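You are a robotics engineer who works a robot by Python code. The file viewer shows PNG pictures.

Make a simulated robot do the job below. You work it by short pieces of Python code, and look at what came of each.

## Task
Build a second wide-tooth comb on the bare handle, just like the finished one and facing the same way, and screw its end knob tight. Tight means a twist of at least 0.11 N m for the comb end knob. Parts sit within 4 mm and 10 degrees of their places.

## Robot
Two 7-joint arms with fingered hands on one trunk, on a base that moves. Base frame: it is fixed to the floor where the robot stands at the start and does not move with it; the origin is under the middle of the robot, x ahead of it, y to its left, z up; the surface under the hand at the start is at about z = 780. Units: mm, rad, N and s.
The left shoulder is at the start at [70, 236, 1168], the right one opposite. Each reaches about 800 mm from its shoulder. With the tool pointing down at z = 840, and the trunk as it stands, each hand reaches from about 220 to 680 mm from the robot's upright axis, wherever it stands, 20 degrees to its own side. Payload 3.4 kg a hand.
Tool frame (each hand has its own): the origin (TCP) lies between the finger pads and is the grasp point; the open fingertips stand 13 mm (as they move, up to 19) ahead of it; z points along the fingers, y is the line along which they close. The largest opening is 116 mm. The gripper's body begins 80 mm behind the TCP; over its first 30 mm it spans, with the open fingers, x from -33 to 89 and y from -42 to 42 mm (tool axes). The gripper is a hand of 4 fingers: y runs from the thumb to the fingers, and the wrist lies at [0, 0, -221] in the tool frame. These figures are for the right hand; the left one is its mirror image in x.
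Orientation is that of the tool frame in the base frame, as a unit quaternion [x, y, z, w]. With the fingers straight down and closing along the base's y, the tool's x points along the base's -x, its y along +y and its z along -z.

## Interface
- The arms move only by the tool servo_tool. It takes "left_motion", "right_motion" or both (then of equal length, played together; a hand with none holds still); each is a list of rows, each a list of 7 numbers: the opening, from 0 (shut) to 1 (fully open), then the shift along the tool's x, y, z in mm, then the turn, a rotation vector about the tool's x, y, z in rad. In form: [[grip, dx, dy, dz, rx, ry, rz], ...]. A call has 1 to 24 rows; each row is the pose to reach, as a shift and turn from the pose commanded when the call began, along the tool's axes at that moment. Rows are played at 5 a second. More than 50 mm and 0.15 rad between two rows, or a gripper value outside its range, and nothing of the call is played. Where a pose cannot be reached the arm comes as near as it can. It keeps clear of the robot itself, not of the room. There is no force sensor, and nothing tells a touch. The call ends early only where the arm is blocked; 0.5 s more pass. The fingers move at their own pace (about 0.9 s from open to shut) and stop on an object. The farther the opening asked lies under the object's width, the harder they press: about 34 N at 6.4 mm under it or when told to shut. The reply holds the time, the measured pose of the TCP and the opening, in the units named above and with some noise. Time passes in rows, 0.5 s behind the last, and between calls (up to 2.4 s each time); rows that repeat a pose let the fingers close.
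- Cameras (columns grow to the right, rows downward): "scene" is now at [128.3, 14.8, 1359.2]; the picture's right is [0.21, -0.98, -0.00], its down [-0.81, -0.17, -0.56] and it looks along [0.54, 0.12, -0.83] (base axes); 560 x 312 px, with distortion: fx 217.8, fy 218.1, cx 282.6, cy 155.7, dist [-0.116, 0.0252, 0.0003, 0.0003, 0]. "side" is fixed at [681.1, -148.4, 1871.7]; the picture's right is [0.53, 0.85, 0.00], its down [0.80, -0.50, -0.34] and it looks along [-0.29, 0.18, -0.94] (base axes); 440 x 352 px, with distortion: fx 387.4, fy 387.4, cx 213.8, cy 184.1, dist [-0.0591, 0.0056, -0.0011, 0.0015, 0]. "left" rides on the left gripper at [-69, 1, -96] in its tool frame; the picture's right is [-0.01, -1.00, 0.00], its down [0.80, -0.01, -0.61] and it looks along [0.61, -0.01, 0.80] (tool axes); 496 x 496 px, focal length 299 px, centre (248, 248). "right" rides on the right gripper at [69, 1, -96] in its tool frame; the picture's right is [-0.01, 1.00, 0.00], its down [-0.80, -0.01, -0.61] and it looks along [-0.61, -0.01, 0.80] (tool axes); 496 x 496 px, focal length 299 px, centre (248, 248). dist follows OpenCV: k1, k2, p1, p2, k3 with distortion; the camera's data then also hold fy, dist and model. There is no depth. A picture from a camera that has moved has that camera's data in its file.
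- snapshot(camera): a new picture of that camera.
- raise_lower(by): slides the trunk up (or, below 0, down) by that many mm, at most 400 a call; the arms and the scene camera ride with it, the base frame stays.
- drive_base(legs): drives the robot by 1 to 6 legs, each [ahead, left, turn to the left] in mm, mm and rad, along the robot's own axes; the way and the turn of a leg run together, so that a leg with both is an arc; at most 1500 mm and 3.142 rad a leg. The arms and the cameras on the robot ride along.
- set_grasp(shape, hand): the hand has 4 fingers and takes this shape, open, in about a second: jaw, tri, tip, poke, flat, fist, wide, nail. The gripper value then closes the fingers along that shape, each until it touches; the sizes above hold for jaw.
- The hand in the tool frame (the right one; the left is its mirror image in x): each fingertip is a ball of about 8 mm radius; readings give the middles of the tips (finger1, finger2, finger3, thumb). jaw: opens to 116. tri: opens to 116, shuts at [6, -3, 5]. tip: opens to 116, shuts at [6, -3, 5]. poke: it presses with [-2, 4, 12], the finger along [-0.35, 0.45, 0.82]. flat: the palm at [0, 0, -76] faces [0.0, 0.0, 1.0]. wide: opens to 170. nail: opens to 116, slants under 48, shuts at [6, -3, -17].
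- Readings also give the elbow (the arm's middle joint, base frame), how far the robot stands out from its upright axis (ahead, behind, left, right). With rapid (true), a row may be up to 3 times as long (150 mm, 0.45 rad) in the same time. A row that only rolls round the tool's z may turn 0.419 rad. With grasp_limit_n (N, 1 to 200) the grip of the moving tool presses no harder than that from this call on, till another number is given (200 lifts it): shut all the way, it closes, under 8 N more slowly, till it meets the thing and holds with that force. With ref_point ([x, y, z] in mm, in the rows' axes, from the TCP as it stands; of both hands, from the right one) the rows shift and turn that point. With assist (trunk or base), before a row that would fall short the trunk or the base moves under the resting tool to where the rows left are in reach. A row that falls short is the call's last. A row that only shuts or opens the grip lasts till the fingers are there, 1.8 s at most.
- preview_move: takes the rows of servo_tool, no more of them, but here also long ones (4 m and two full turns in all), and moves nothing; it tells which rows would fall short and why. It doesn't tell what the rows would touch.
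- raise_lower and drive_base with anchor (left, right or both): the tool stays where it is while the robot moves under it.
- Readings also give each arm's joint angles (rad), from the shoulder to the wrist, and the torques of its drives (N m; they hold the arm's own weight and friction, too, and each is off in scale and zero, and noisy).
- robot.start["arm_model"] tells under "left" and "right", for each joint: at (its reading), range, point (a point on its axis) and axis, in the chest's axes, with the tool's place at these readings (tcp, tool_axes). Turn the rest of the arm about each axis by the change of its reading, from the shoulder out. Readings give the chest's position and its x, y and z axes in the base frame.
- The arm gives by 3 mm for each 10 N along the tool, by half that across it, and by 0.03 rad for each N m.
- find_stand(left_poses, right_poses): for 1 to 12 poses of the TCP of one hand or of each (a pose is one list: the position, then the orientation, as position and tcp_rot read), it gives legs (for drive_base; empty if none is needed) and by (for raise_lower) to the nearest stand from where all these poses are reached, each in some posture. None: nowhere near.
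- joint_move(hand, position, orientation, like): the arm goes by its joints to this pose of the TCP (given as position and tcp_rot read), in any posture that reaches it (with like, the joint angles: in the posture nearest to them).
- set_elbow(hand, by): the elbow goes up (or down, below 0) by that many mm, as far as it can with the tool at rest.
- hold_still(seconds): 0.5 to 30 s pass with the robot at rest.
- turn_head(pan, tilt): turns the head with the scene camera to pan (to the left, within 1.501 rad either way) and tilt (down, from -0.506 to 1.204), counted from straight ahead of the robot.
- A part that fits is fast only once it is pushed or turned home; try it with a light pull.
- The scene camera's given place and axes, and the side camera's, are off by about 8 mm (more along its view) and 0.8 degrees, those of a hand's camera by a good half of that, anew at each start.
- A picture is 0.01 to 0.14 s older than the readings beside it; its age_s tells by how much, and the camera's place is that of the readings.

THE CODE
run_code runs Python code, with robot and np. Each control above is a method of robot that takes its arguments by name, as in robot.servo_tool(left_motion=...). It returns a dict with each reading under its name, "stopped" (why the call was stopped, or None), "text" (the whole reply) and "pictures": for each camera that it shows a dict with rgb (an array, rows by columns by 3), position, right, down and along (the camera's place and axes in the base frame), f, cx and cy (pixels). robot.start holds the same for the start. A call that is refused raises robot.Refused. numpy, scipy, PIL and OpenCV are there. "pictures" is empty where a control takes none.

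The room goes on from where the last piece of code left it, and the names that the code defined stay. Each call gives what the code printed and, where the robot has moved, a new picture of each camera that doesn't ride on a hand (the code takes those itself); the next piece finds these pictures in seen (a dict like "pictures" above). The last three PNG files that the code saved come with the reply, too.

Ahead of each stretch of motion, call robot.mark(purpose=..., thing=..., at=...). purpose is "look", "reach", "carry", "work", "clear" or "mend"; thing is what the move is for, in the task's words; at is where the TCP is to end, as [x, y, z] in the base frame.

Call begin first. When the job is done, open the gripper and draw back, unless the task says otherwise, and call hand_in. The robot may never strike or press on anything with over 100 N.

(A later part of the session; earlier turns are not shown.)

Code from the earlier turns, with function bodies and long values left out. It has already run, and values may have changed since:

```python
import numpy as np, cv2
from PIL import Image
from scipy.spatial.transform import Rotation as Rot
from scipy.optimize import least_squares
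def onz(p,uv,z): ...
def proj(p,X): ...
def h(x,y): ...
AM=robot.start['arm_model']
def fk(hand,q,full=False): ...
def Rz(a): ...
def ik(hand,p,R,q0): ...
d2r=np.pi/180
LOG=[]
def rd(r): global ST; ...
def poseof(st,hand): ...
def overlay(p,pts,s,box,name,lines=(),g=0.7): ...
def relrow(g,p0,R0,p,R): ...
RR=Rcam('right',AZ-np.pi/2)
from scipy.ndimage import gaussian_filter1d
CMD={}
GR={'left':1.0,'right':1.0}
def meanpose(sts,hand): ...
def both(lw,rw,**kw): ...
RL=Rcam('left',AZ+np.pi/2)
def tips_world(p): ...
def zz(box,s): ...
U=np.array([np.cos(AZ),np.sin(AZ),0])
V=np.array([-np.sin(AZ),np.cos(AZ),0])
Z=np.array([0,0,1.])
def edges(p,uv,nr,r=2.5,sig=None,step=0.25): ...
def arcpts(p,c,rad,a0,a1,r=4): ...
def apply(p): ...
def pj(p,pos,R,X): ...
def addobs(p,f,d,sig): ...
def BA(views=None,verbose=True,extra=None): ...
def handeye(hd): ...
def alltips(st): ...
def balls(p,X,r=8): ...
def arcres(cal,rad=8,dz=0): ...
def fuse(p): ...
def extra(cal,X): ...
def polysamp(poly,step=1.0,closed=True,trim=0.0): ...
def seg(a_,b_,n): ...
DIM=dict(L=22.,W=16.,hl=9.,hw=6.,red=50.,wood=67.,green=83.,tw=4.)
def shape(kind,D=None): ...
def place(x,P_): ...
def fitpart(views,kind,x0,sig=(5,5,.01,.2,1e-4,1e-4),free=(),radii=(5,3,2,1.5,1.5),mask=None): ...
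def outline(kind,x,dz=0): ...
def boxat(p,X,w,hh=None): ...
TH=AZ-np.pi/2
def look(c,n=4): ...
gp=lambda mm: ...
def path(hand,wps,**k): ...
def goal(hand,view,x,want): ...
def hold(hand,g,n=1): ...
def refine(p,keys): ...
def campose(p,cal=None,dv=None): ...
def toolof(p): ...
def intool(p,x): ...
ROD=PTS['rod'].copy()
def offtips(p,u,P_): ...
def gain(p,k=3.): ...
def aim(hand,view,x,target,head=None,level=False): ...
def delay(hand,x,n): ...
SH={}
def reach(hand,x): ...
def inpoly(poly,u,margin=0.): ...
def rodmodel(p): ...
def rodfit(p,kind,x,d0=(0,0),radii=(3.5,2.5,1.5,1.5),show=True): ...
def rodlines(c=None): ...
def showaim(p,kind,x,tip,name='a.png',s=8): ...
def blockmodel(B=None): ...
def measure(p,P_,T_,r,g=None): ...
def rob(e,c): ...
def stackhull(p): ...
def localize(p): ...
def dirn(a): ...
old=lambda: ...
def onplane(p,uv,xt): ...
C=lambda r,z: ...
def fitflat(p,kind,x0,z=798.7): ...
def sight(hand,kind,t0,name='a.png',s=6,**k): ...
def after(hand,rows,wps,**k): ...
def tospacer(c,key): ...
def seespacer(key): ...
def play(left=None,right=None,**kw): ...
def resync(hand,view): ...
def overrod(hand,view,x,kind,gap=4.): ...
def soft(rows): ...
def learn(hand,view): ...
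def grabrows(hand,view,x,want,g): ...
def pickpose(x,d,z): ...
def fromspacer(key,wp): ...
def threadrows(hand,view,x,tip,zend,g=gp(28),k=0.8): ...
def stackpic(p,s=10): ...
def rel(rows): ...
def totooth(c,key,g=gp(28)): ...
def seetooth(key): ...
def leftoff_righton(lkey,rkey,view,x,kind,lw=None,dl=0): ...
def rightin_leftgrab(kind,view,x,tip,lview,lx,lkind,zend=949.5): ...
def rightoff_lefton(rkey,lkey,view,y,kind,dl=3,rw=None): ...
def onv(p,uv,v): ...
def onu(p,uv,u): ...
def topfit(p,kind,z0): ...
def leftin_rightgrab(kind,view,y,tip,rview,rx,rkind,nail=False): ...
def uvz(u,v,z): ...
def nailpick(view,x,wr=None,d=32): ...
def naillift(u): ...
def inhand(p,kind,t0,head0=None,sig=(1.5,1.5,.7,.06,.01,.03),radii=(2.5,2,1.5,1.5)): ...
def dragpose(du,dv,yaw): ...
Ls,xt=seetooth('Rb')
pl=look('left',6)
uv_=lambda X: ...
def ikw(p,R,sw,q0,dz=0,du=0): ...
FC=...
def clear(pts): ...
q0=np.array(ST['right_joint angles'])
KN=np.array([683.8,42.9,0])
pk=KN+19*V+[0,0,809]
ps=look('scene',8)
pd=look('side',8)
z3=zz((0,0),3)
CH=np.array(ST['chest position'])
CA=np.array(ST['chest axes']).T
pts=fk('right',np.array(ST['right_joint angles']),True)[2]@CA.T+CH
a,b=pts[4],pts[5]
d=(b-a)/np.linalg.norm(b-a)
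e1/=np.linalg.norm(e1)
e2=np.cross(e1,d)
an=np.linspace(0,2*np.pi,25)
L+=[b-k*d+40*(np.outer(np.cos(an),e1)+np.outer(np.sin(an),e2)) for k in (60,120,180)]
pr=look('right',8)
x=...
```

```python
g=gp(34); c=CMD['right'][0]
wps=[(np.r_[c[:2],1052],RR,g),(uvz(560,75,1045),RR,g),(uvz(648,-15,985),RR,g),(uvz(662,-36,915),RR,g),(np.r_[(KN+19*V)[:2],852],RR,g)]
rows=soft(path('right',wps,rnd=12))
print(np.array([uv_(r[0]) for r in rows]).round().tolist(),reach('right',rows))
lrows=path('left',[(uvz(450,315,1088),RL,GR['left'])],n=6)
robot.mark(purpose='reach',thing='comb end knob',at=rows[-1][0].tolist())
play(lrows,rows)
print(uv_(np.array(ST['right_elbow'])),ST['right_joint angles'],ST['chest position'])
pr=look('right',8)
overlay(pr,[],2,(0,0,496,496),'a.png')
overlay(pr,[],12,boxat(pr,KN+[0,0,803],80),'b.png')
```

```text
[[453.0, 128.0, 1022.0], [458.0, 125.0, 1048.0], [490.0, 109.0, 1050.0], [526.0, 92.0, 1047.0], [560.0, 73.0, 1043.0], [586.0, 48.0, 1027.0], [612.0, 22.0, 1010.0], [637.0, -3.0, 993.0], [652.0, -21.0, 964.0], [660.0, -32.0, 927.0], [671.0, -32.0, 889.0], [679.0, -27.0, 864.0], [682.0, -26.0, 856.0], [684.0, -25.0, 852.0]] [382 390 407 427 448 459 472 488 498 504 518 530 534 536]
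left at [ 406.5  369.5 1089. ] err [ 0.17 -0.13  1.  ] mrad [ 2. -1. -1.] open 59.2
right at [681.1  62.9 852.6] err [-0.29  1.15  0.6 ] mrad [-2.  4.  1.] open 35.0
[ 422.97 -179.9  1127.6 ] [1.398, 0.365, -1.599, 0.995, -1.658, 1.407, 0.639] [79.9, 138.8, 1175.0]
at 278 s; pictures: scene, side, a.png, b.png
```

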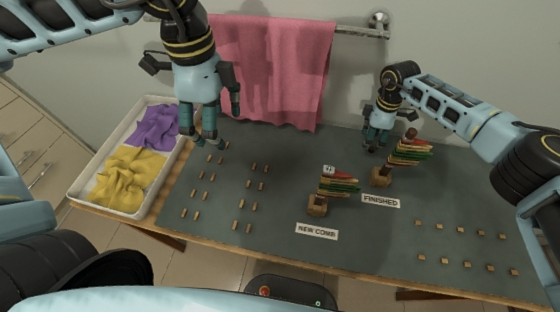

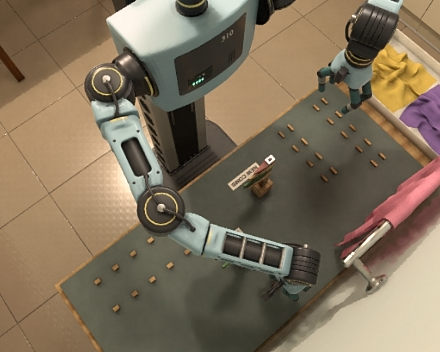

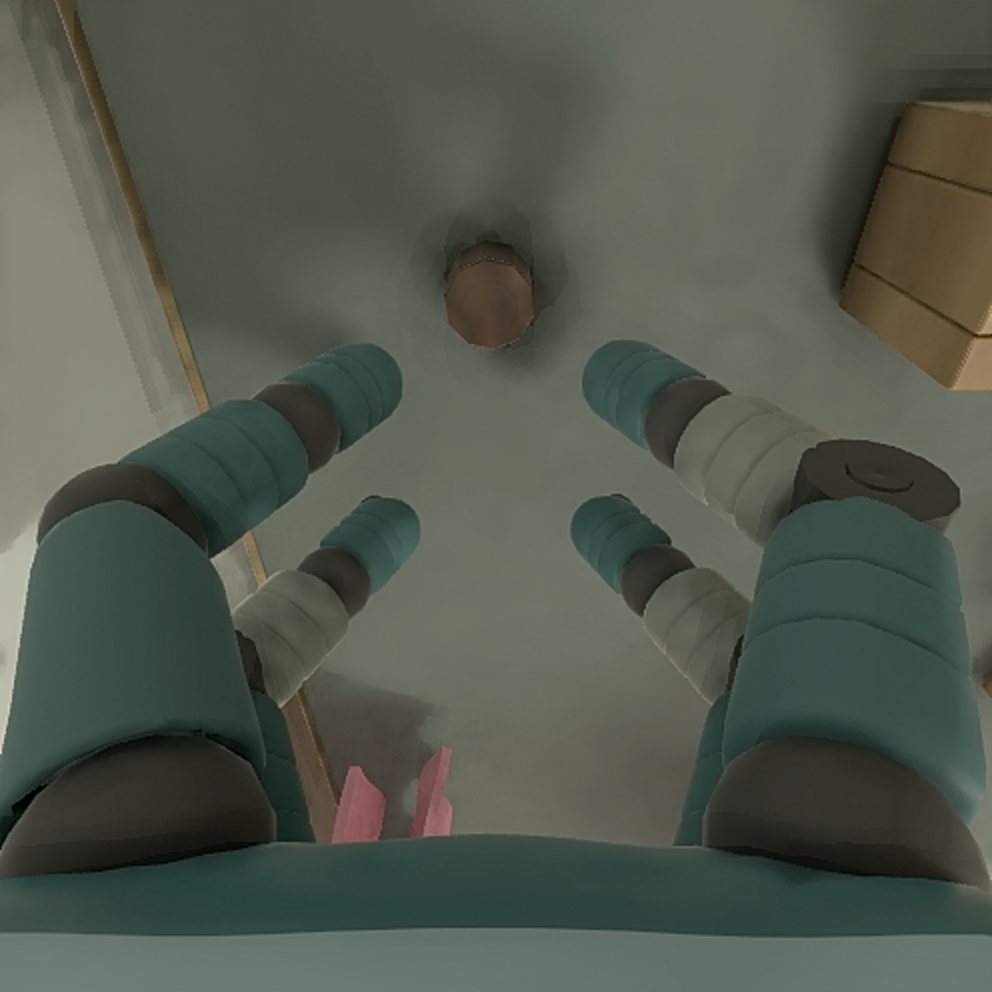

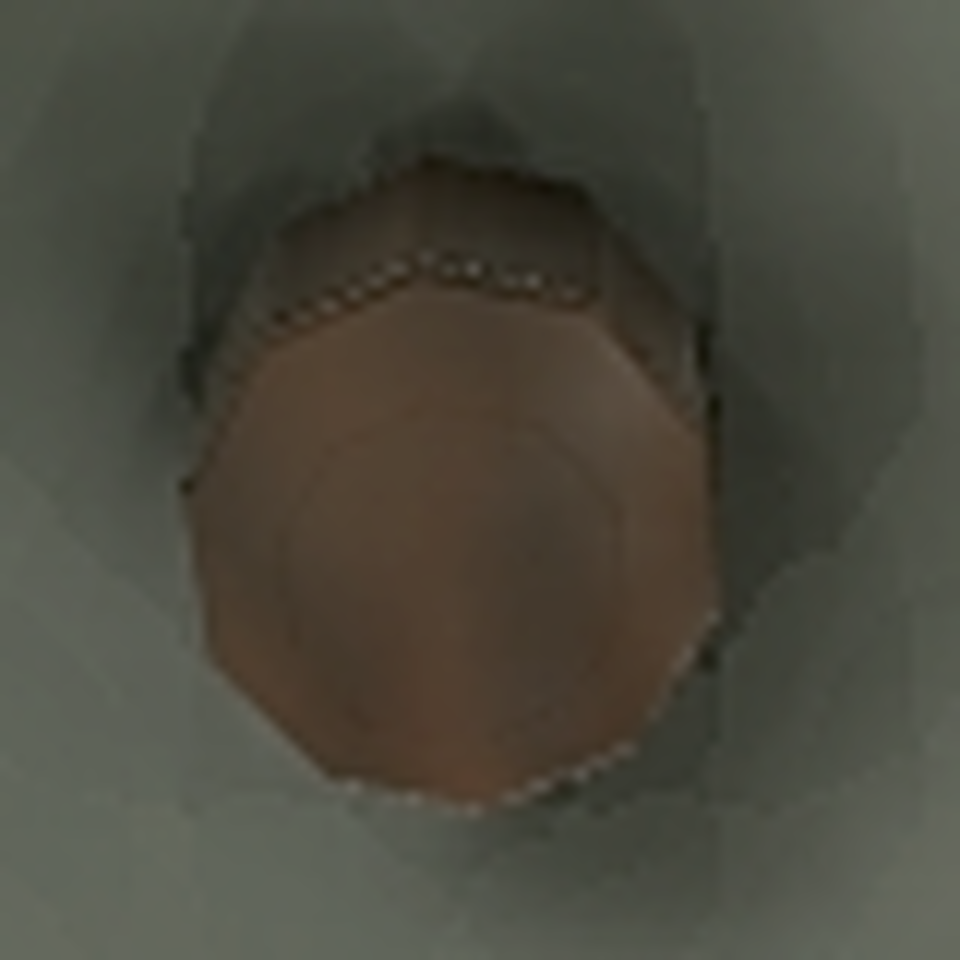

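```python
box=boxat(pr,KN+[0,0,803],80); f_=zz(box,12)
top=np.array([f_(*q) for q in [(425,287),(600,315),(708,440),(718,612),(635,745),(485,808),(330,778),(208,655),(183,490),(262,352)]])
bot=np.array([f_(*q) for q in [(430,155),(585,185),(275,240)]]); 
def deca(x,z,r=None):
    an=x[3]-np.arange(10)*2*np.pi/10; r=x[4] if r is None else r
    return np.c_[x[0]+r*np.cos(an),x[1]+r*np.sin(an),np.full(10,z)]
for zb in (793,):
  def f(x): return np.r_[(proj(pr,deca(x,x[2]))-top).ravel(),(proj(pr,deca(x,zb)[[0,1,9]])-bot).ravel()]
  s=least_squares(f,[683,43,808,TH,11]); print(s.x,np.degrees(s.x[3]-TH),np.abs(s.fun).max())
KX=s.x
pm,Rm=toolof(pr); print('in tool',Rm.T@(np.r_[KX[:3]]-pm))
cl=lambda P:np.r_[P,P[:1]]
overlay(pr,[],12,box,'a.png',[cl(deca(KX,KX[2])),cl(deca(KX,793))])
ps=look('scene',8); pd=look('side',8)
print(uv_(KX[:3]))
overlay(ps,[],8,(350,70,480,200),'b.png',[cl(deca(KX,KX[2])),cl(deca(KX,793))])
q=np.array(ST['right_joint angles']); CH=np.array(ST['chest position']); CA=np.array(ST['chest axes']).T
for z in (852,808):
  for sw in (90,75,60,50,45):
    q_,e,pts=ikw(np.r_[(KX[:3]+19*V)[:2],z],RR,sw,q); print(z,sw,q_.round(2),uv_(pts[3]).round(),'clear %.0f'%clear(pts))
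```

```text
[685.02  43.1  809.95  -1.34  10.92] 5.688955015784717 1.060306866855825
in tool [20.33 -1.3  42.69]
[684.95 -44.29 809.95]
852 90 [ 1.39  0.36 -1.6   0.98 -1.66  1.4   0.63] [ 426. -177. 1127.] clear 86
852 75 [ 1.53  0.34 -1.88  0.98 -1.42  1.28  0.62] [ 431. -173. 1155.] clear 96
852 60 [ 1.65  0.29 -2.14  0.98 -1.18  1.17  0.59] [ 434. -161. 1181.] clear 104
852 50 [ 1.72  0.23 -2.31  0.98 -1.    1.1   0.55] [ 435. -150. 1197.] clear 109
852 45 [ 1.75  0.2  -2.39  0.98 -0.91  1.07  0.52] [ 436. -143. 1204.] clear 111
808 90 [ 1.32  0.31 -1.61  0.88 -1.68  1.32  0.59] [ 425. -164. 1107.] clear 54
808 75 [ 1.44  0.29 -1.88  0.88 -1.44  1.22  0.59] [ 431. -160. 1131.] clear 63
808 60 [ 1.55  0.24 -2.15  0.88 -1.19  1.12  0.56] [ 435. -149. 1153.] clear 71
808 50 [ 1.61  0.19 -2.32  0.88 -1.01  1.05  0.52] [ 437. -139. 1166.] clear 75
808 45 [ 1.64  0.17 -2.4   0.88 -0.92  1.02  0.5 ] [ 438. -133. 1172.] clear 77
at 278 s; pictures: a.png, b.png
```

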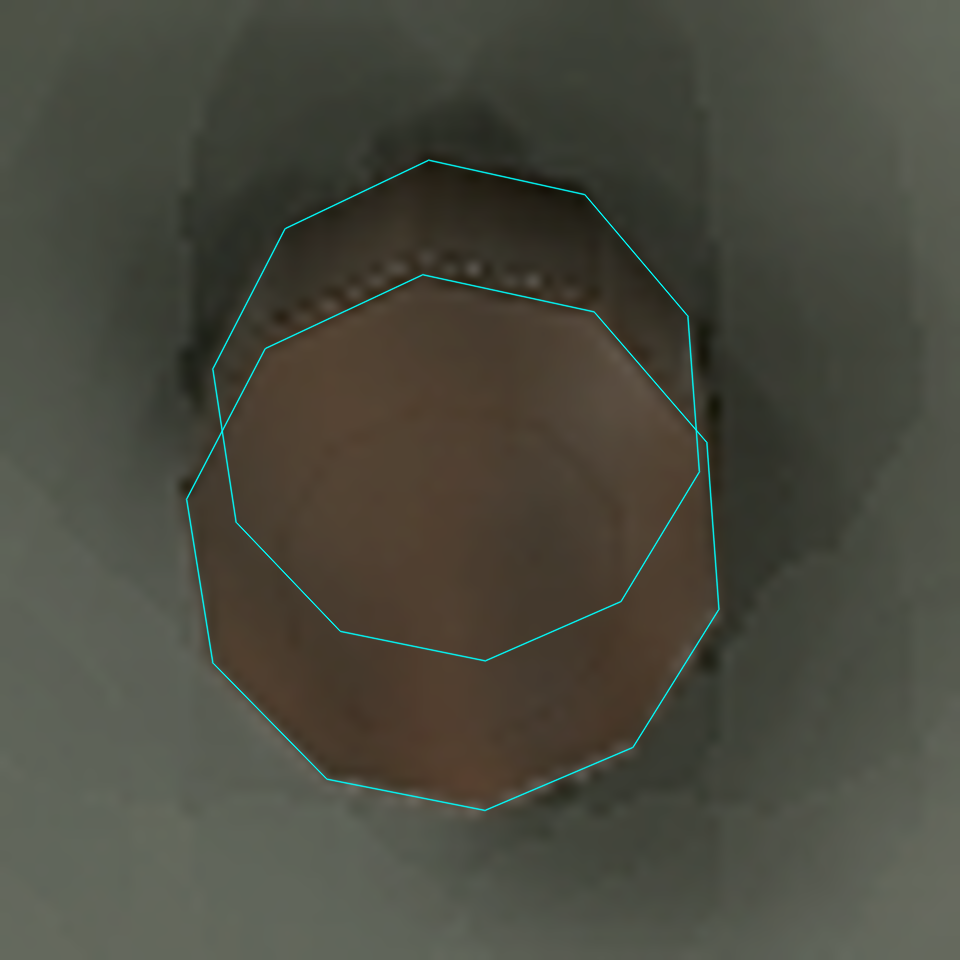

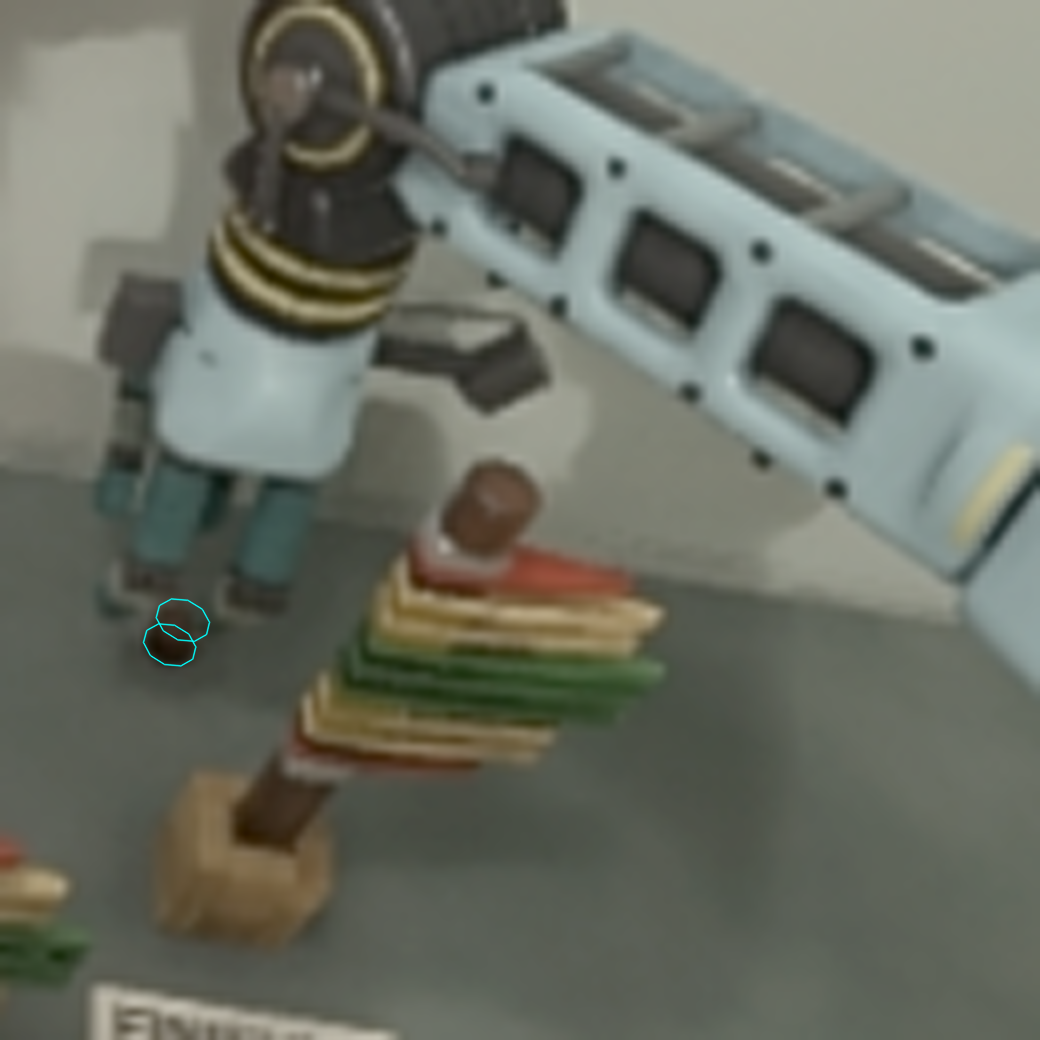

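```python
robot.mark(purpose='reach',thing='comb end knob',at=[682.0,62.0,808.5])
r=rd(robot.set_elbow(hand='right',by=65)); print(r['text'][:400])
print(uv_(np.array(ST['right_elbow'])),ST['right_position'],ST['right_joint angles'],ST['chest position'])
pr=look('right',8)
overlay(pr,[],12,box,'a.png',[cl(deca(KX,KX[2])),cl(deca(KX,793))])
```

```text
t: 278.9
left_position: [406.7, 370.0, 1088.8]
left_tcp_rot: [0.75, -0.661, 0.0, -0.001]
left_opening: 59.2
left_shape: tip
left_fingertips: [[-19.1, 38.1, 4.9], [18.9, 37.5, 4.7], [19.1, -38.3, 3.9], [-19.3, -38.3, 6.1]]
left_joint angles: [2.182, 1.016, -1.747, 2.182, -1.119, 1.674, 1.157]
left_joint torques: [7.51, -1.62, 7.2, -3.52, -0.2, 0.08, 0.03]
left_elbow: [223.1, 614.3, 1268.7]
right_po
[ 429.6  -156.46 1197.6 ] [681.1, 63.2, 852.7] [1.709, 0.253, -2.253, 0.995, -1.065, 1.126, 0.578] [79.9, 139.0, 1175.3]
at 279 s; pictures: scene, side, a.png
```

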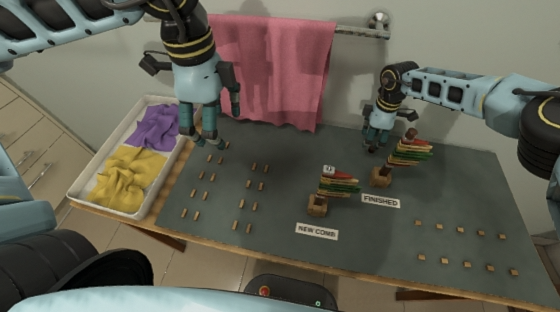

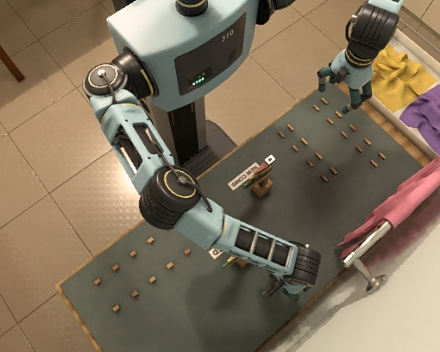

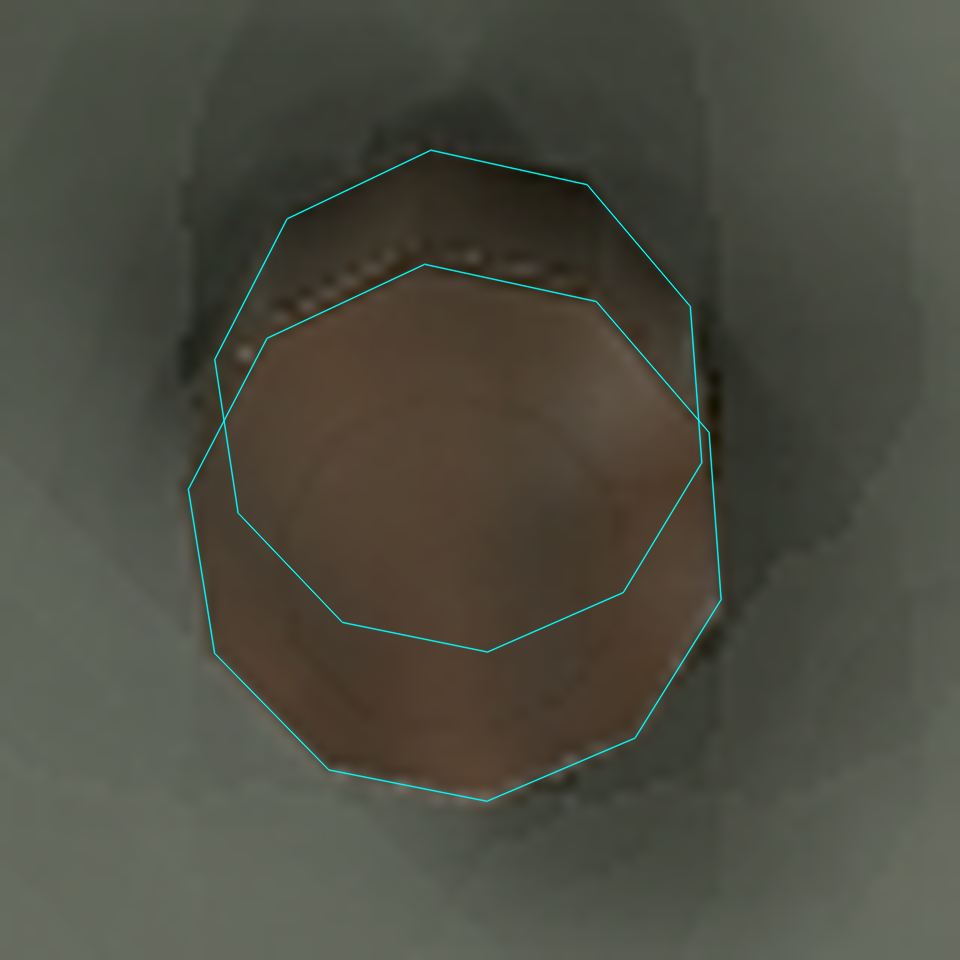

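```python
pm,Rm=toolof(pr); pc,Rc=CMD['right']
hm=np.arctan2(Rm[1,0],Rm[0,0]); dR=Rz(KX[3]-hm); print('turn',np.degrees(KX[3]-hm),'off',pm-pc)
Rk=dR@Rc; xk=np.array([np.cos(KX[3]),np.sin(KX[3]),0])
pk=np.r_[KX[:2],808.5]-19*xk-(pm-pc)
rows=soft(path('right',[(pk,Rk,gp(34))],n=4)); rows+=[rows[-1]]+[(pk,Rk,0.)]*5
robot.mark(purpose='reach',thing='comb end knob',at=pk.tolist())
play(None,rows,grasp_limit_n=12)
print(ST['right_fingertips'],uv_(np.array(ST['right_elbow'])),ST['right_joint torques'])
pr=look('right',8); ps=look('scene',6)
overlay(pr,[],8,(190,130,310,250),'a.png',[cl(deca(KX,KX[2])),cl(deca(KX,793))])
overlay(ps,[],8,(350,70,480,200),'b.png')
```

```text
turn 5.607025819838946 off [-0.11  1.69  0.76]
right at [680.5  62.3 810. ] err [-0.36  2.38  2.26] mrad [1. 2. 3.] open 13.8
[[19.1, 14.2, 3.9], [-19.2, 5.0, 3.2], [-19.1, -4.9, 4.4], [19.6, -17.7, 3.7]] [ 434.25 -149.29 1162.3 ] [15.6, -0.02, 3.77, -1.8, 0.06, 0.05, -0.1]
at 283 s; pictures: scene, side, a.png, b.png
```

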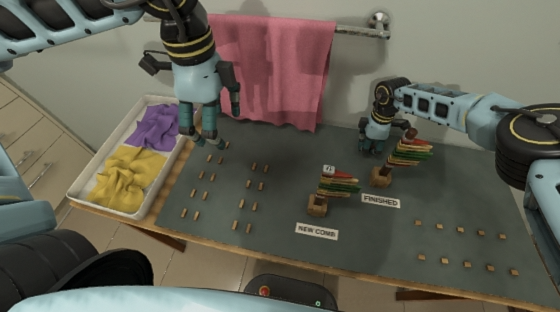

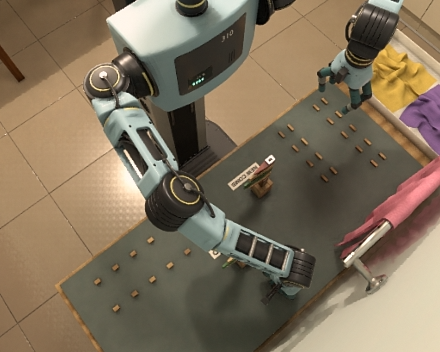

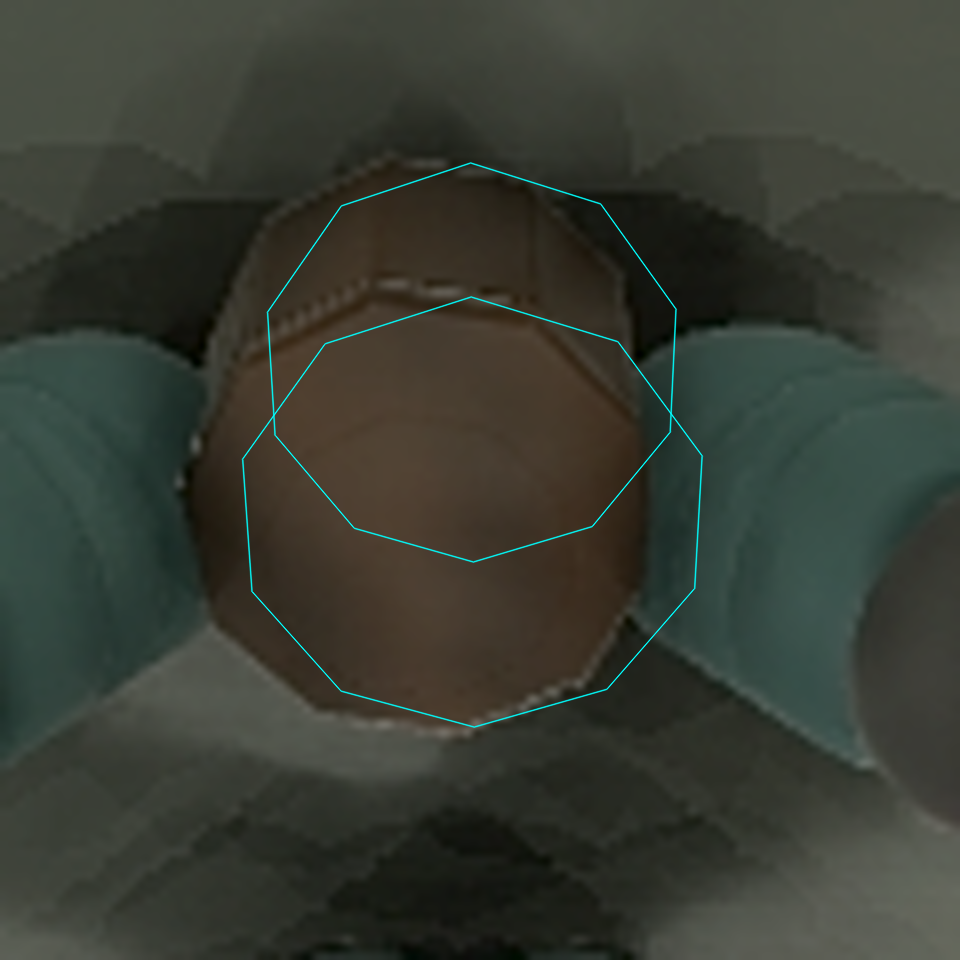

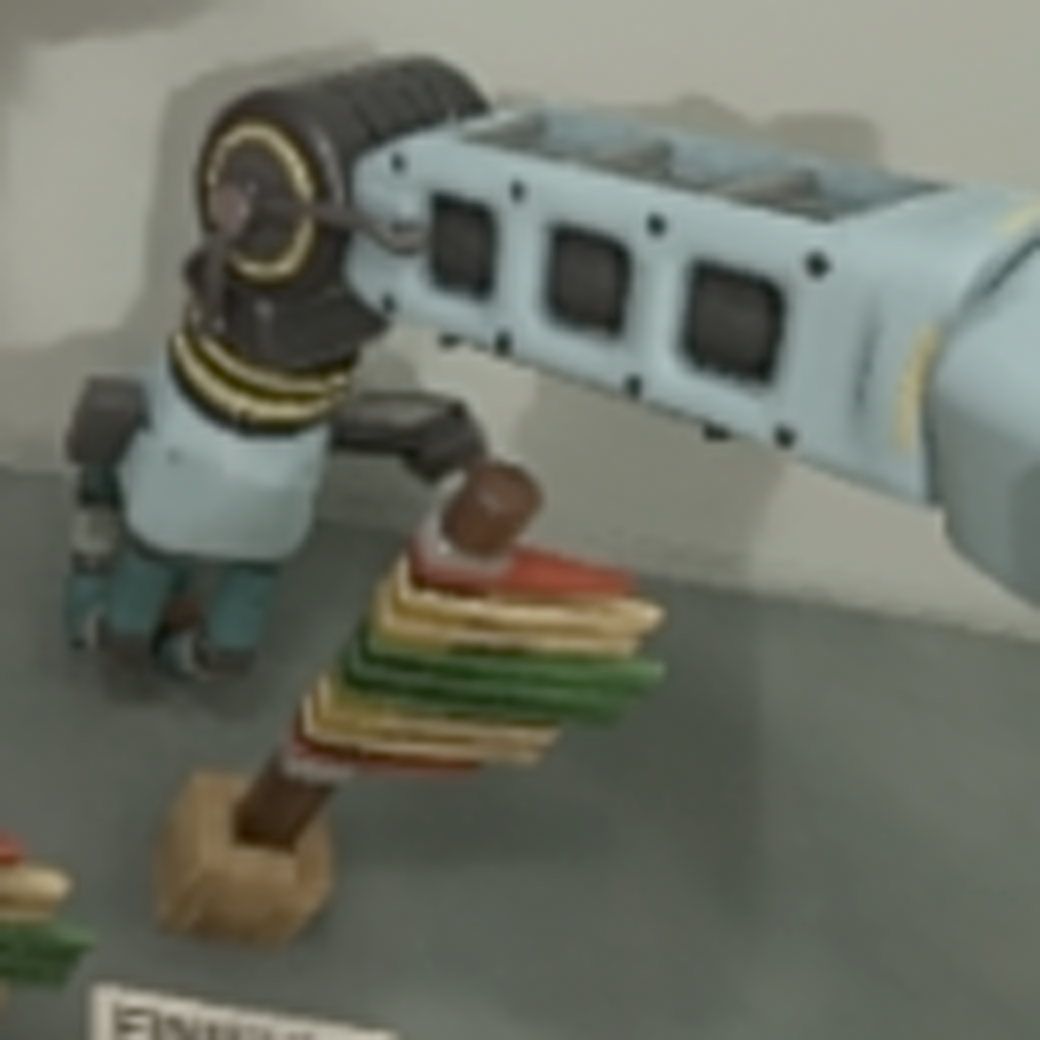

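```python
print(DIM)
pr=look('right',16)
overlay(pr,[],14,(203,140,283,230),'a.png',g=.5)
q=np.array(ST['right_joint angles']); CH=np.array(ST['chest position']); CA=np.array(ST['chest axes']).T
for sw in (85,70,55):
    q_,e,pts=ikw(ROD+19*V+[0,0,20],RR,sw,np.array([1.71,0.34,-1.449,1.909,-1.389,1.682,1.587])); print(sw,q_.round(2),uv_(pts[3]).round())
```

```text
{'L': 21.6, 'W': 16.0, 'hl': 9.2, 'hw': 5.8, 'red': 49.8, 'wood': 63.9, 'green': 77.8, 'tw': 4.0}
85 [ 1.77  0.35 -1.49  1.91 -1.35  1.64  1.58] [ 426. -174. 1230.]
70 [ 2.01  0.34 -1.71  1.91 -1.18  1.45  1.52] [ 408. -172. 1284.]
55 [ 2.23  0.29 -1.92  1.91 -0.99  1.27  1.42] [ 383. -159. 1334.]
at 283 s; pictures: a.png
```

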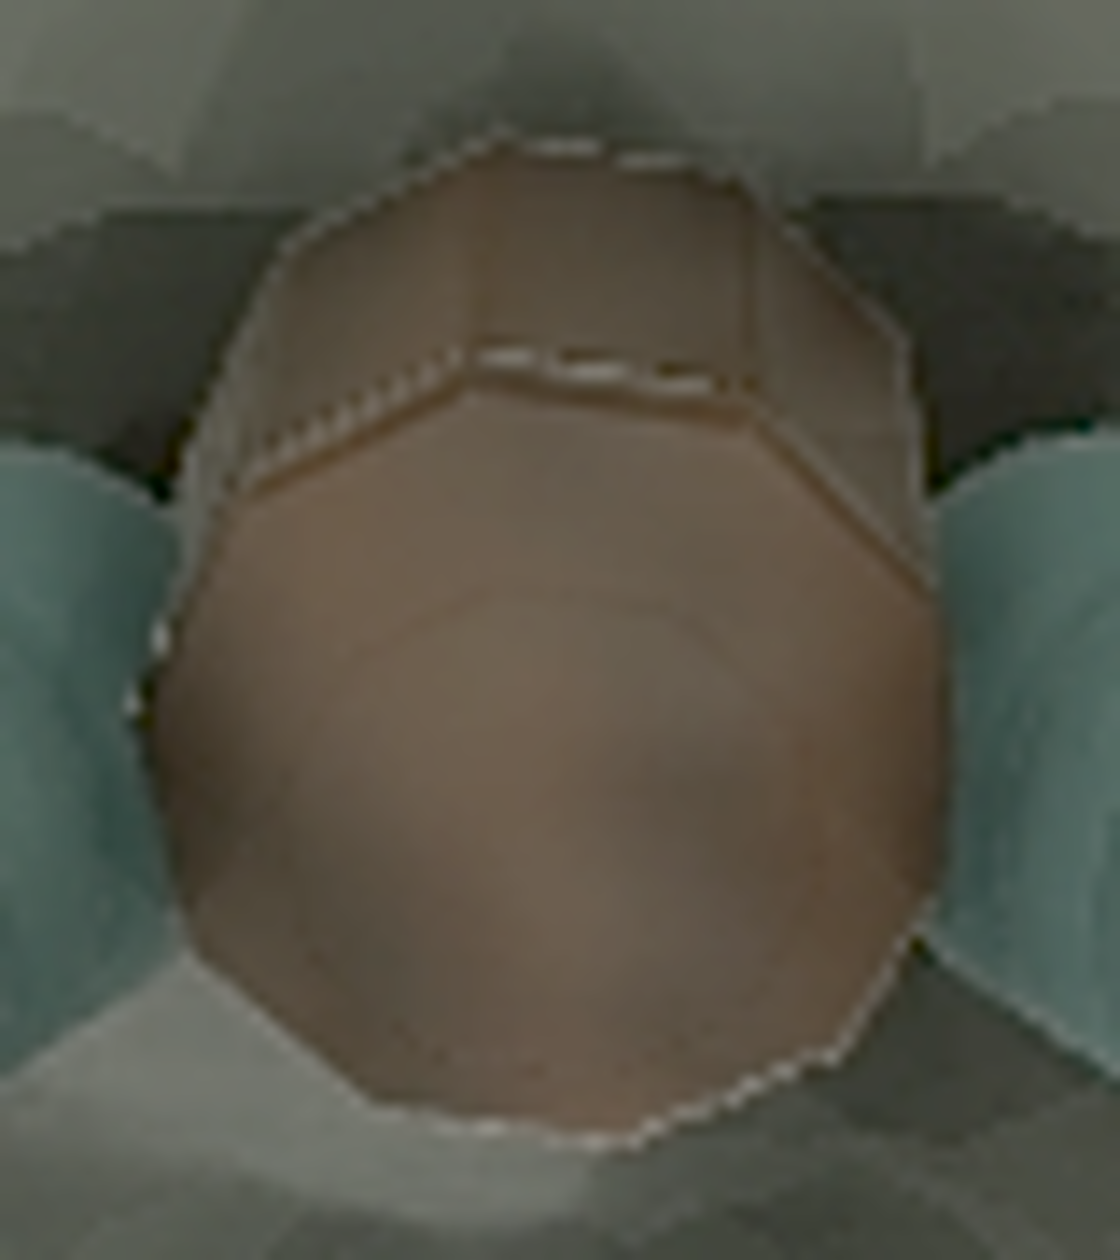

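```python
f_=zz((203,140),14)
top2=np.array([f_(*q) for q in [(470,380),(752,410),(945,610),(945,880),(838,1052),(628,1142),(370,1103),(188,950),(135,705),(235,495)]])
bot2=np.array([f_(*q) for q in [(497,140),(740,178),(903,340),(185,455),(283,250)]])
KR,KH=10.9,17.
def kring(x,h,r=None):
    "x: bottom centre, heading of a corner, two tilts (about the base x, y)"
    an=x[3]-np.arange(10)*2*np.pi/10; r=KR if r is None else r
    return x[:3]+np.c_[r*np.cos(an),r*np.sin(an),np.full(10,h)]@Rot.from_rotvec([x[4],x[5],0]).as_matrix().T
wt=np.array([1,1,.4,.3,1,1,1,.5,.5,1])[:,None]
for free in (0,1):
  def f(y):
    x=y[:6]; return np.r_[((proj(pr,kring(x,y[7],y[6]))-top2)*wt).ravel(),(proj(pr,kring(x,0,y[6])[[0,1,2,8,9]])-bot2).ravel(),(x[2]-793)/1.,x[4:6]/(.001 if not free else .05),(y[6]-10.9)/.3,(y[7]-17)/1.5]
  s=least_squares(f,[687,43,793,KX[3]+.17,0,0,10.9,17]); y=s.x; pm,Rm=toolof(pr)
  print(y[:3],y[3:6]/d2r,y[6:],'cost',s.cost,'tool',Rm.T@(y[:3]-pm))
  if not free: KY=y.copy()
overlay(pr,[],14,(203,140,283,230),'a.png',[cl(kring(KY,0,KY[6])),cl(kring(KY,KY[7],KY[6]))],g=.5)
print(KX, pm)
```

```text
[687.44  43.44 793.24] [-68.55   0.     0.  ] [11.11 17.3 ] cost 2.118626477142955 tool [19.97 -1.76 16.18]
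[687.39  43.46 793.22] [-68.45   0.57   0.32] [11.07 17.6 ] cost 1.9479586462888154 tool [19.94 -1.72 16.2 ]
[685.02  43.1  809.95  -1.34  10.92] [681.24  62.45 809.48]
at 283 s; pictures: a.png
```

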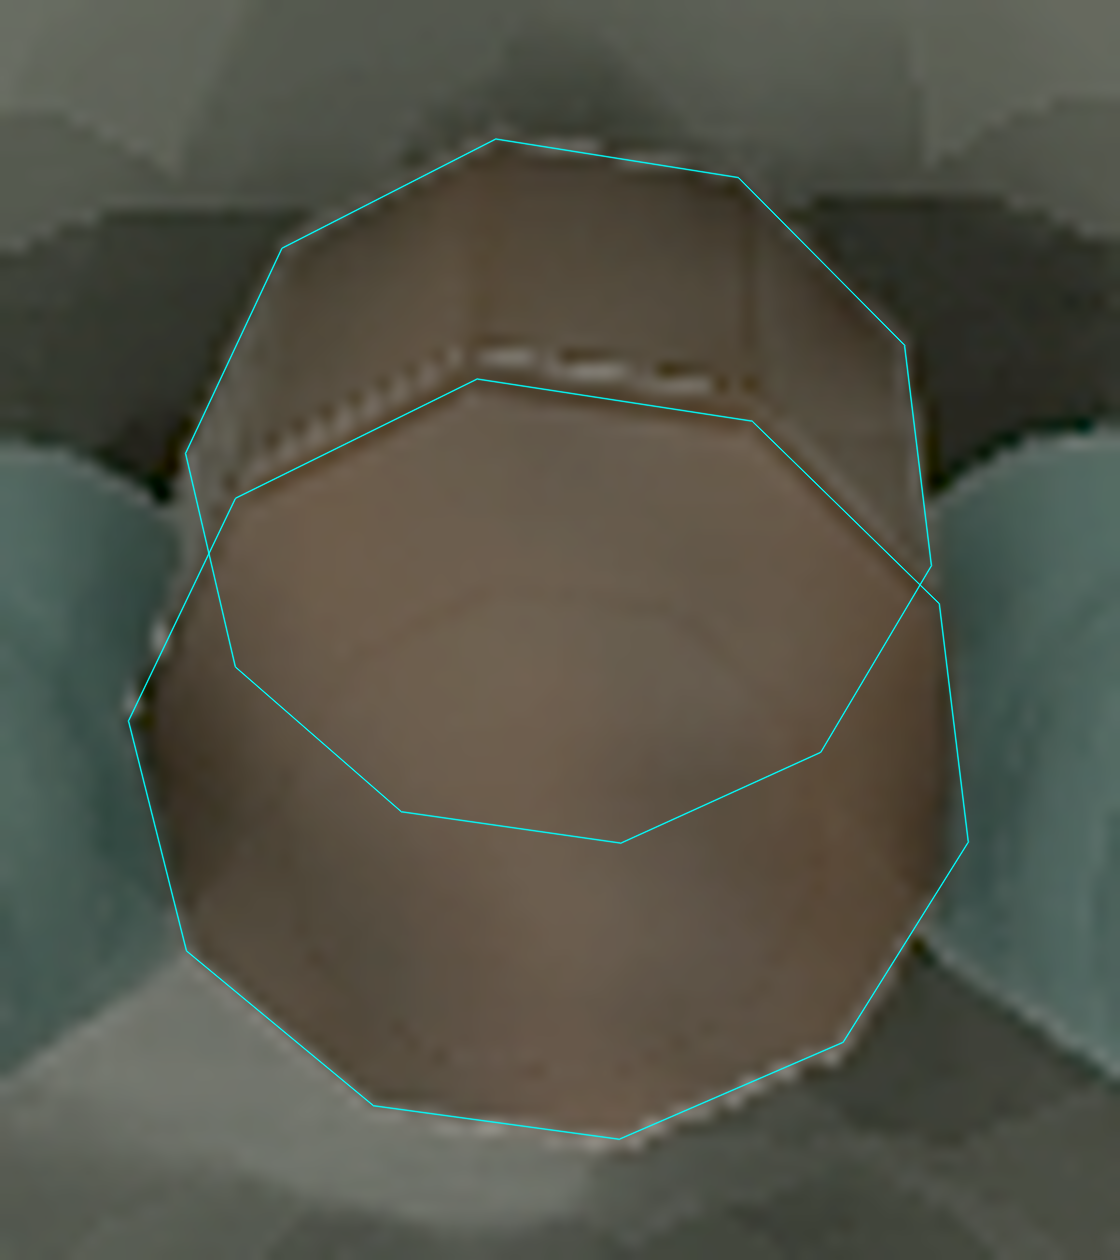

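```python
KR,KH=11.05,17.3
KT=np.array([19.95,-1.75,16.2])   # the knob's bottom centre in the tool frame
def heading(R): return np.arctan2(R[1,0],R[0,0])
HD={'right':heading(CMD['right'][1])}  # unwrapped heading of the right tool's x
def Rh(a): return Rz(a-TH)@RR
def playh(rows,left=None,**kw):
    "rows: (TCP place, unwrapped heading, grip), tool straight down"
    p0,R0=CMD['right']; h0=HD['right']
    M=[[float(g)]+list(map(float,R0.T@(p-p0)))+[0.,0.,float(-(a-h0))] for p,a,g in rows]
    args={'right_motion':M}
    if left: args['left_motion']=[relrow(g,*CMD['left'],p,R) for p,R,g in (list(left)+[left[-1]]*(len(M)-len(left)))]
    t=robot.preview_move(**args)['text']
    if 'would fall short' in t: raise RuntimeError(t)
    out=rd(robot.servo_tool(**args,**kw))
    p,a,g=rows[-1]; CMD['right']=(np.array(p,float),Rh(a)); HD['right']=a; GR['right']=g
    if left: CMD['left']=left[-1][:2]; GR['left']=left[-1][2]
    pm,Rm=poseof(ST,'right'); print('at',pm,'err',pm-p,'mrad',np.round(Rot.from_matrix(Rm@Rh(a).T).as_rotvec()*1000),'open',ST['right_opening'],'q',ST['right_joint angles'],'tq',ST['right_joint torques'],ST['right_fingertips'])
    if out['stopped'] or 'short' in out['text']: print('STOPPED',out['text'])
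    return out
print(np.degrees(HD['right']),np.abs(Rh(HD['right'])-CMD['right'][1]).max())
H0=TH+4.1
xh=np.array([np.cos(H0),np.sin(H0),0])
kend=ROD+[0,0,14]-12*xh
k0=CMD['right'][0]+CMD['right'][1]@KT
wp=[k0,k0+[0,0,30],uvz(664,-50,885),uvz(650,-32,975),uvz(595,35,1040),uvz(510,85,1045),kend+[0,0,4]+18*U-8*V,kend]
seg_=np.r_[0,np.cumsum(np.linalg.norm(np.diff(wp,axis=0),axis=1))]; L=seg_[-1]; ss=np.linspace(0,L,800)
X=np.array([np.interp(ss,seg_,[p[k] for p in wp]) for k in range(3)]).T
X=gaussian_filter1d(np.r_[2*X[0]-X[:0:-1],X,2*X[-1]-X[-2::-1]],12/L*800,axis=0)[799:1599]
st=np.array([10,26,40,44,44,44,42,38,34,32,30,28,25,22,19,16,13,9,6,3.]); sr=np.cumsum(st)/st.sum()*L
da=np.array([0,0,0,0,0,.03,.1,.22,.33,.36,.38,.38,.38,.38,.38,.36,.32,.22,.12,.04]); hr=HD['right']+np.cumsum(da)/da.sum()*(H0-HD['right'])
crow=[(np.array([np.interp(s,ss,X[:,k]) for k in range(3)])-Rh(a)@KT,a,0.) for s,a in zip(sr,hr)]
body=np.array([[x,y,z] for x in (40,75,108) for y in(-25,25) for z in(-78,-135)]+[[x,y,z] for x in(-28,28) for y in(-62,62) for z in(-30,-60)]+[[-58,y,z] for y in(-20,20) for z in(-85,-120)]+[[x,y,14] for x in(-28,32) for y in(-24,24)]+[[52*np.cos(a),52*np.sin(a),z] for a in np.arange(0,6.2,.5) for z in(-130,-170,-221,-255)])
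rail=np.array([uvz(730,v,1148) for v in range(21,400,8)]); FC2=np.array([uvz(570,v,z) for v in range(-52,-140,-8) for z in range(880,1000,10)]+[uvz(570,-60,z) for z in range(800,1020,8)])
dm=lambda A,B:np.linalg.norm(A[:,None]-B[None],axis=2).min()
for p,a,g in crow:
    B=p+body@Rh(a).T; print(uv_(p).round(),round(np.degrees(a)),'rail %.0f comb %.0f maxu %.0f'%(dm(B,rail)-12,dm(B,FC2)-11,(B@U).max()))
print(np.abs(np.diff(hr)).max(),np.linalg.norm(np.diff([r[0] for r in crow],axis=0),axis=1).max())
p0,R0=CMD['right']
print(robot.preview_move(right_motion=[[0.]+list(map(float,R0.T@(p-p0)))+[0.,0.,float(-(a-HD['right']))] for p,a,g in crow])['text'])
```

```text
-77.09297418016104 2.220446049250313e-16
[683. -27. 816.] -77 rail 66 comb 43 maxu 747
[681. -27. 838.] -77 rail 45 comb 41 maxu 746
[671. -29. 871.] -77 rail 22 comb 31 maxu 736
[660. -29. 907.] -77 rail 27 comb 20 maxu 724
[654. -22. 944.] -77 rail 29 comb 14 maxu 718
[647. -14. 980.] -75 rail 26 comb 11 maxu 712
[ 631.    2. 1006.] -70 rail 41 comb 19 maxu 698
[ 611.   21. 1026.] -57 rail 57 comb 38 maxu 680
[ 591.   35. 1043.] -38 rail 58 comb 51 maxu 684
[ 570.   45. 1055.] -17 rail 41 comb 65 maxu 679
[ 548.   50. 1058.] 4 rail 62 comb 75 maxu 657
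[ 529.   55. 1059.] 26 rail 80 comb 87 maxu 639
[ 514.   60. 1060.] 48 rail 106 comb 88 maxu 613
[ 504.   65. 1060.] 70 rail 142 comb 94 maxu 576
[ 497.   69. 1057.] 91 rail 159 comb 104 maxu 561
[ 491.   74. 1053.] 112 rail 163 comb 114 maxu 559
[ 487.   81. 1050.] 130 rail 168 comb 127 maxu 554
[ 483.   87. 1049.] 143 rail 176 comb 129 maxu 546
[ 480.   91. 1048.] 150 rail 181 comb 131 maxu 540
[ 478.   93. 1047.] 152 rail 182 comb 133 maxu 537
0.3802031991289503 37.764029407841406
every row is in reach
right fingertips at the last pose, as now bent (base frame): [[451.0, 176.0, 1044.0], [481.0, 150.0, 1044.0], [476.0, 141.0, 1044.0], [437.0, 148.0, 1044.0]]
at 283 s; pictures: scene, side
```

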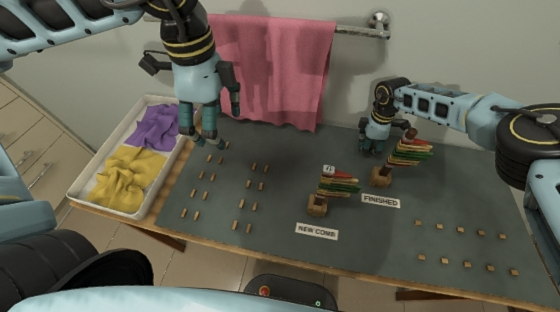

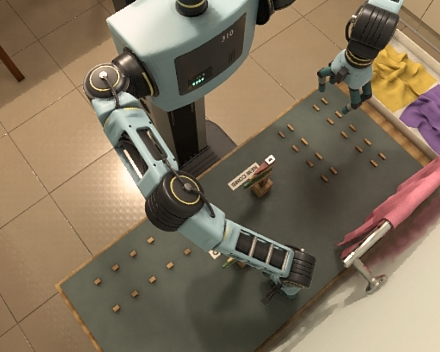

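```python
wp=[k0,k0+[0,0,30],uvz(668,-56,885),uvz(661,-50,975),uvz(640,-20,1022),uvz(590,38,1042),uvz(510,85,1045),kend+[0,0,4]+18*U-8*V,kend]
seg_=np.r_[0,np.cumsum(np.linalg.norm(np.diff(wp,axis=0),axis=1))]; L=seg_[-1]; ss=np.linspace(0,L,800)
X=np.array([np.interp(ss,seg_,[p[k] for p in wp]) for k in range(3)]).T
X=gaussian_filter1d(np.r_[2*X[0]-X[:0:-1],X,2*X[-1]-X[-2::-1]],12/L*800,axis=0)[799:1599]
st=np.array([10,26,40,44,44,44,42,38,36,33,30,28,25,22,19,16,13,10,7,4,2.]); sr=np.cumsum(st)/st.sum()*L
da=np.array([0,0,0,0,0,0,.03,.1,.22,.33,.36,.38,.38,.38,.38,.38,.36,.32,.22,.12,.04]); hr=HD['right']+np.cumsum(da)/da.sum()*(H0-HD['right'])
crow=[(np.array([np.interp(s,ss,X[:,k]) for k in range(3)])-Rh(a)@KT,a,0.) for s,a in zip(sr,hr)]
C=[]
for p,a,g in crow:
    B=p+body@Rh(a).T; C.append([dm(B,rail)-12,dm(B,FC2)-11]); print(uv_(p).round(),round(np.degrees(a)),np.round(C[-1]))
assert np.min(C)>17
robot.mark(purpose='carry',thing='comb end knob',at=crow[-1][0].tolist())
playh(crow,rapid=True,grasp_limit_n=12)
print(ST["right joints allow a turn about the tool's z of"],uv_(np.array(ST['right_elbow'])))
pr=look('right',12); pl=look('left',12)
pm,Rm=toolof(pr); kx=np.r_[pm+Rm@KT,heading(Rm)+8.5*d2r,0,0]
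Ls=[cl(kring(kx,0)),cl(kring(kx,KH))]+rodlines(ROD)+outline('white',np.r_[ROD[:2],1005,TH,0,0])
overlay(pr,[],2,(0,0,496,496),'a.png')
Image.fromarray(np.hstack([overlay(pr,[],8,(190,100,300,235),None,Ls,g=.6),overlay(pr,[],8,(190,100,300,235),None,g=.6)])).save('b.png')
bx=boxat(pl,ROD+[0,0,5],80,100)
Image.fromarray(np.hstack([overlay(pl,[],10,bx,None,Ls,g=.6),overlay(pl,[],10,bx,None,g=.6)])).save('c.png')
```

```text
[683. -27. 817.] -77 [66. 43.]
[681. -28. 839.] -77 [44. 41.]
[672. -32. 873.] -77 [21. 33.]
[664. -35. 911.] -77 [27. 24.]
[661. -33. 950.] -77 [32. 21.]
[657. -29. 988.] -77 [29. 17.]
[ 644.  -13. 1019.] -75 [28. 27.]
[ 628.    6. 1040.] -70 [46. 41.]
[ 604.   27. 1049.] -57 [58. 47.]
[ 580.   44. 1056.] -38 [57. 60.]
[ 556.   54. 1059.] -17 [55. 73.]
[ 533.   59. 1060.] 4 [76. 82.]
[ 516.   63. 1060.] 26 [92. 93.]
[ 503.   66. 1060.] 48 [117.  96.]
[ 495.   69. 1058.] 70 [152.  98.]
[ 489.   72. 1055.] 91 [167. 109.]
[ 486.   76. 1052.] 112 [169. 118.]
[ 483.   83. 1050.] 130 [171. 130.]
[ 481.   88. 1048.] 143 [178. 130.]
[ 479.   91. 1047.] 150 [181. 132.]
[ 478.   93. 1047.] 152 [182. 133.]
Traceback (most recent call last):
  File "code106", line 11, in <module>
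    assert np.min(C)>17
           ^^^^^^^^^^^^
AssertionError
at 283 s; pictures: none, as the robot has not moved
```

```python
robot.mark(purpose='carry',thing='comb end knob',at=crow[-1][0].tolist())
playh(crow,rapid=True,grasp_limit_n=12)
print(ST["right joints allow a turn about the tool's z of"],uv_(np.array(ST['right_elbow'])))
pr=look('right',12); pl=look('left',12)
pm,Rm=toolof(pr); kx=np.r_[pm+Rm@KT,heading(Rm)+8.5*d2r,0,0]
Ls=[cl(kring(kx,0)),cl(kring(kx,KH))]+rodlines(ROD)+outline('white',np.r_[ROD[:2],1005,TH,0,0])
overlay(pr,[],2,(0,0,496,496),'a.png')
Image.fromarray(np.hstack([overlay(pr,[],8,(190,100,300,235),None,Ls,g=.6),overlay(pr,[],8,(190,100,300,235),None,g=.6)])).save('b.png')
bx=boxat(pl,ROD+[0,0,5],80,100)
Image.fromarray(np.hstack([overlay(pl,[],10,bx,None,Ls,g=.6),overlay(pl,[],10,bx,None,g=.6)])).save('c.png')
```

```text
at [ 461.9  156.1 1048.7] err [-0.41  3.29  1.58] mrad [-3.  5.  2.] open 13.9 q [1.895, 0.445, -1.595, 1.885, -1.255, 1.592, -2.662] tq [10.87, 0.04, 6.02, -1.18, 0.15, 0.0, -0.12] [[19.1, 14.2, 3.9], [-19.2, 5.0, 3.2], [-19.1, -4.9, 4.4], [19.6, -17.7, 3.7]]
[6.283, -0.349] [ 410.   -203.24 1255.1 ]
at 287 s; pictures: scene, side, a.png, b.png, c.png
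```

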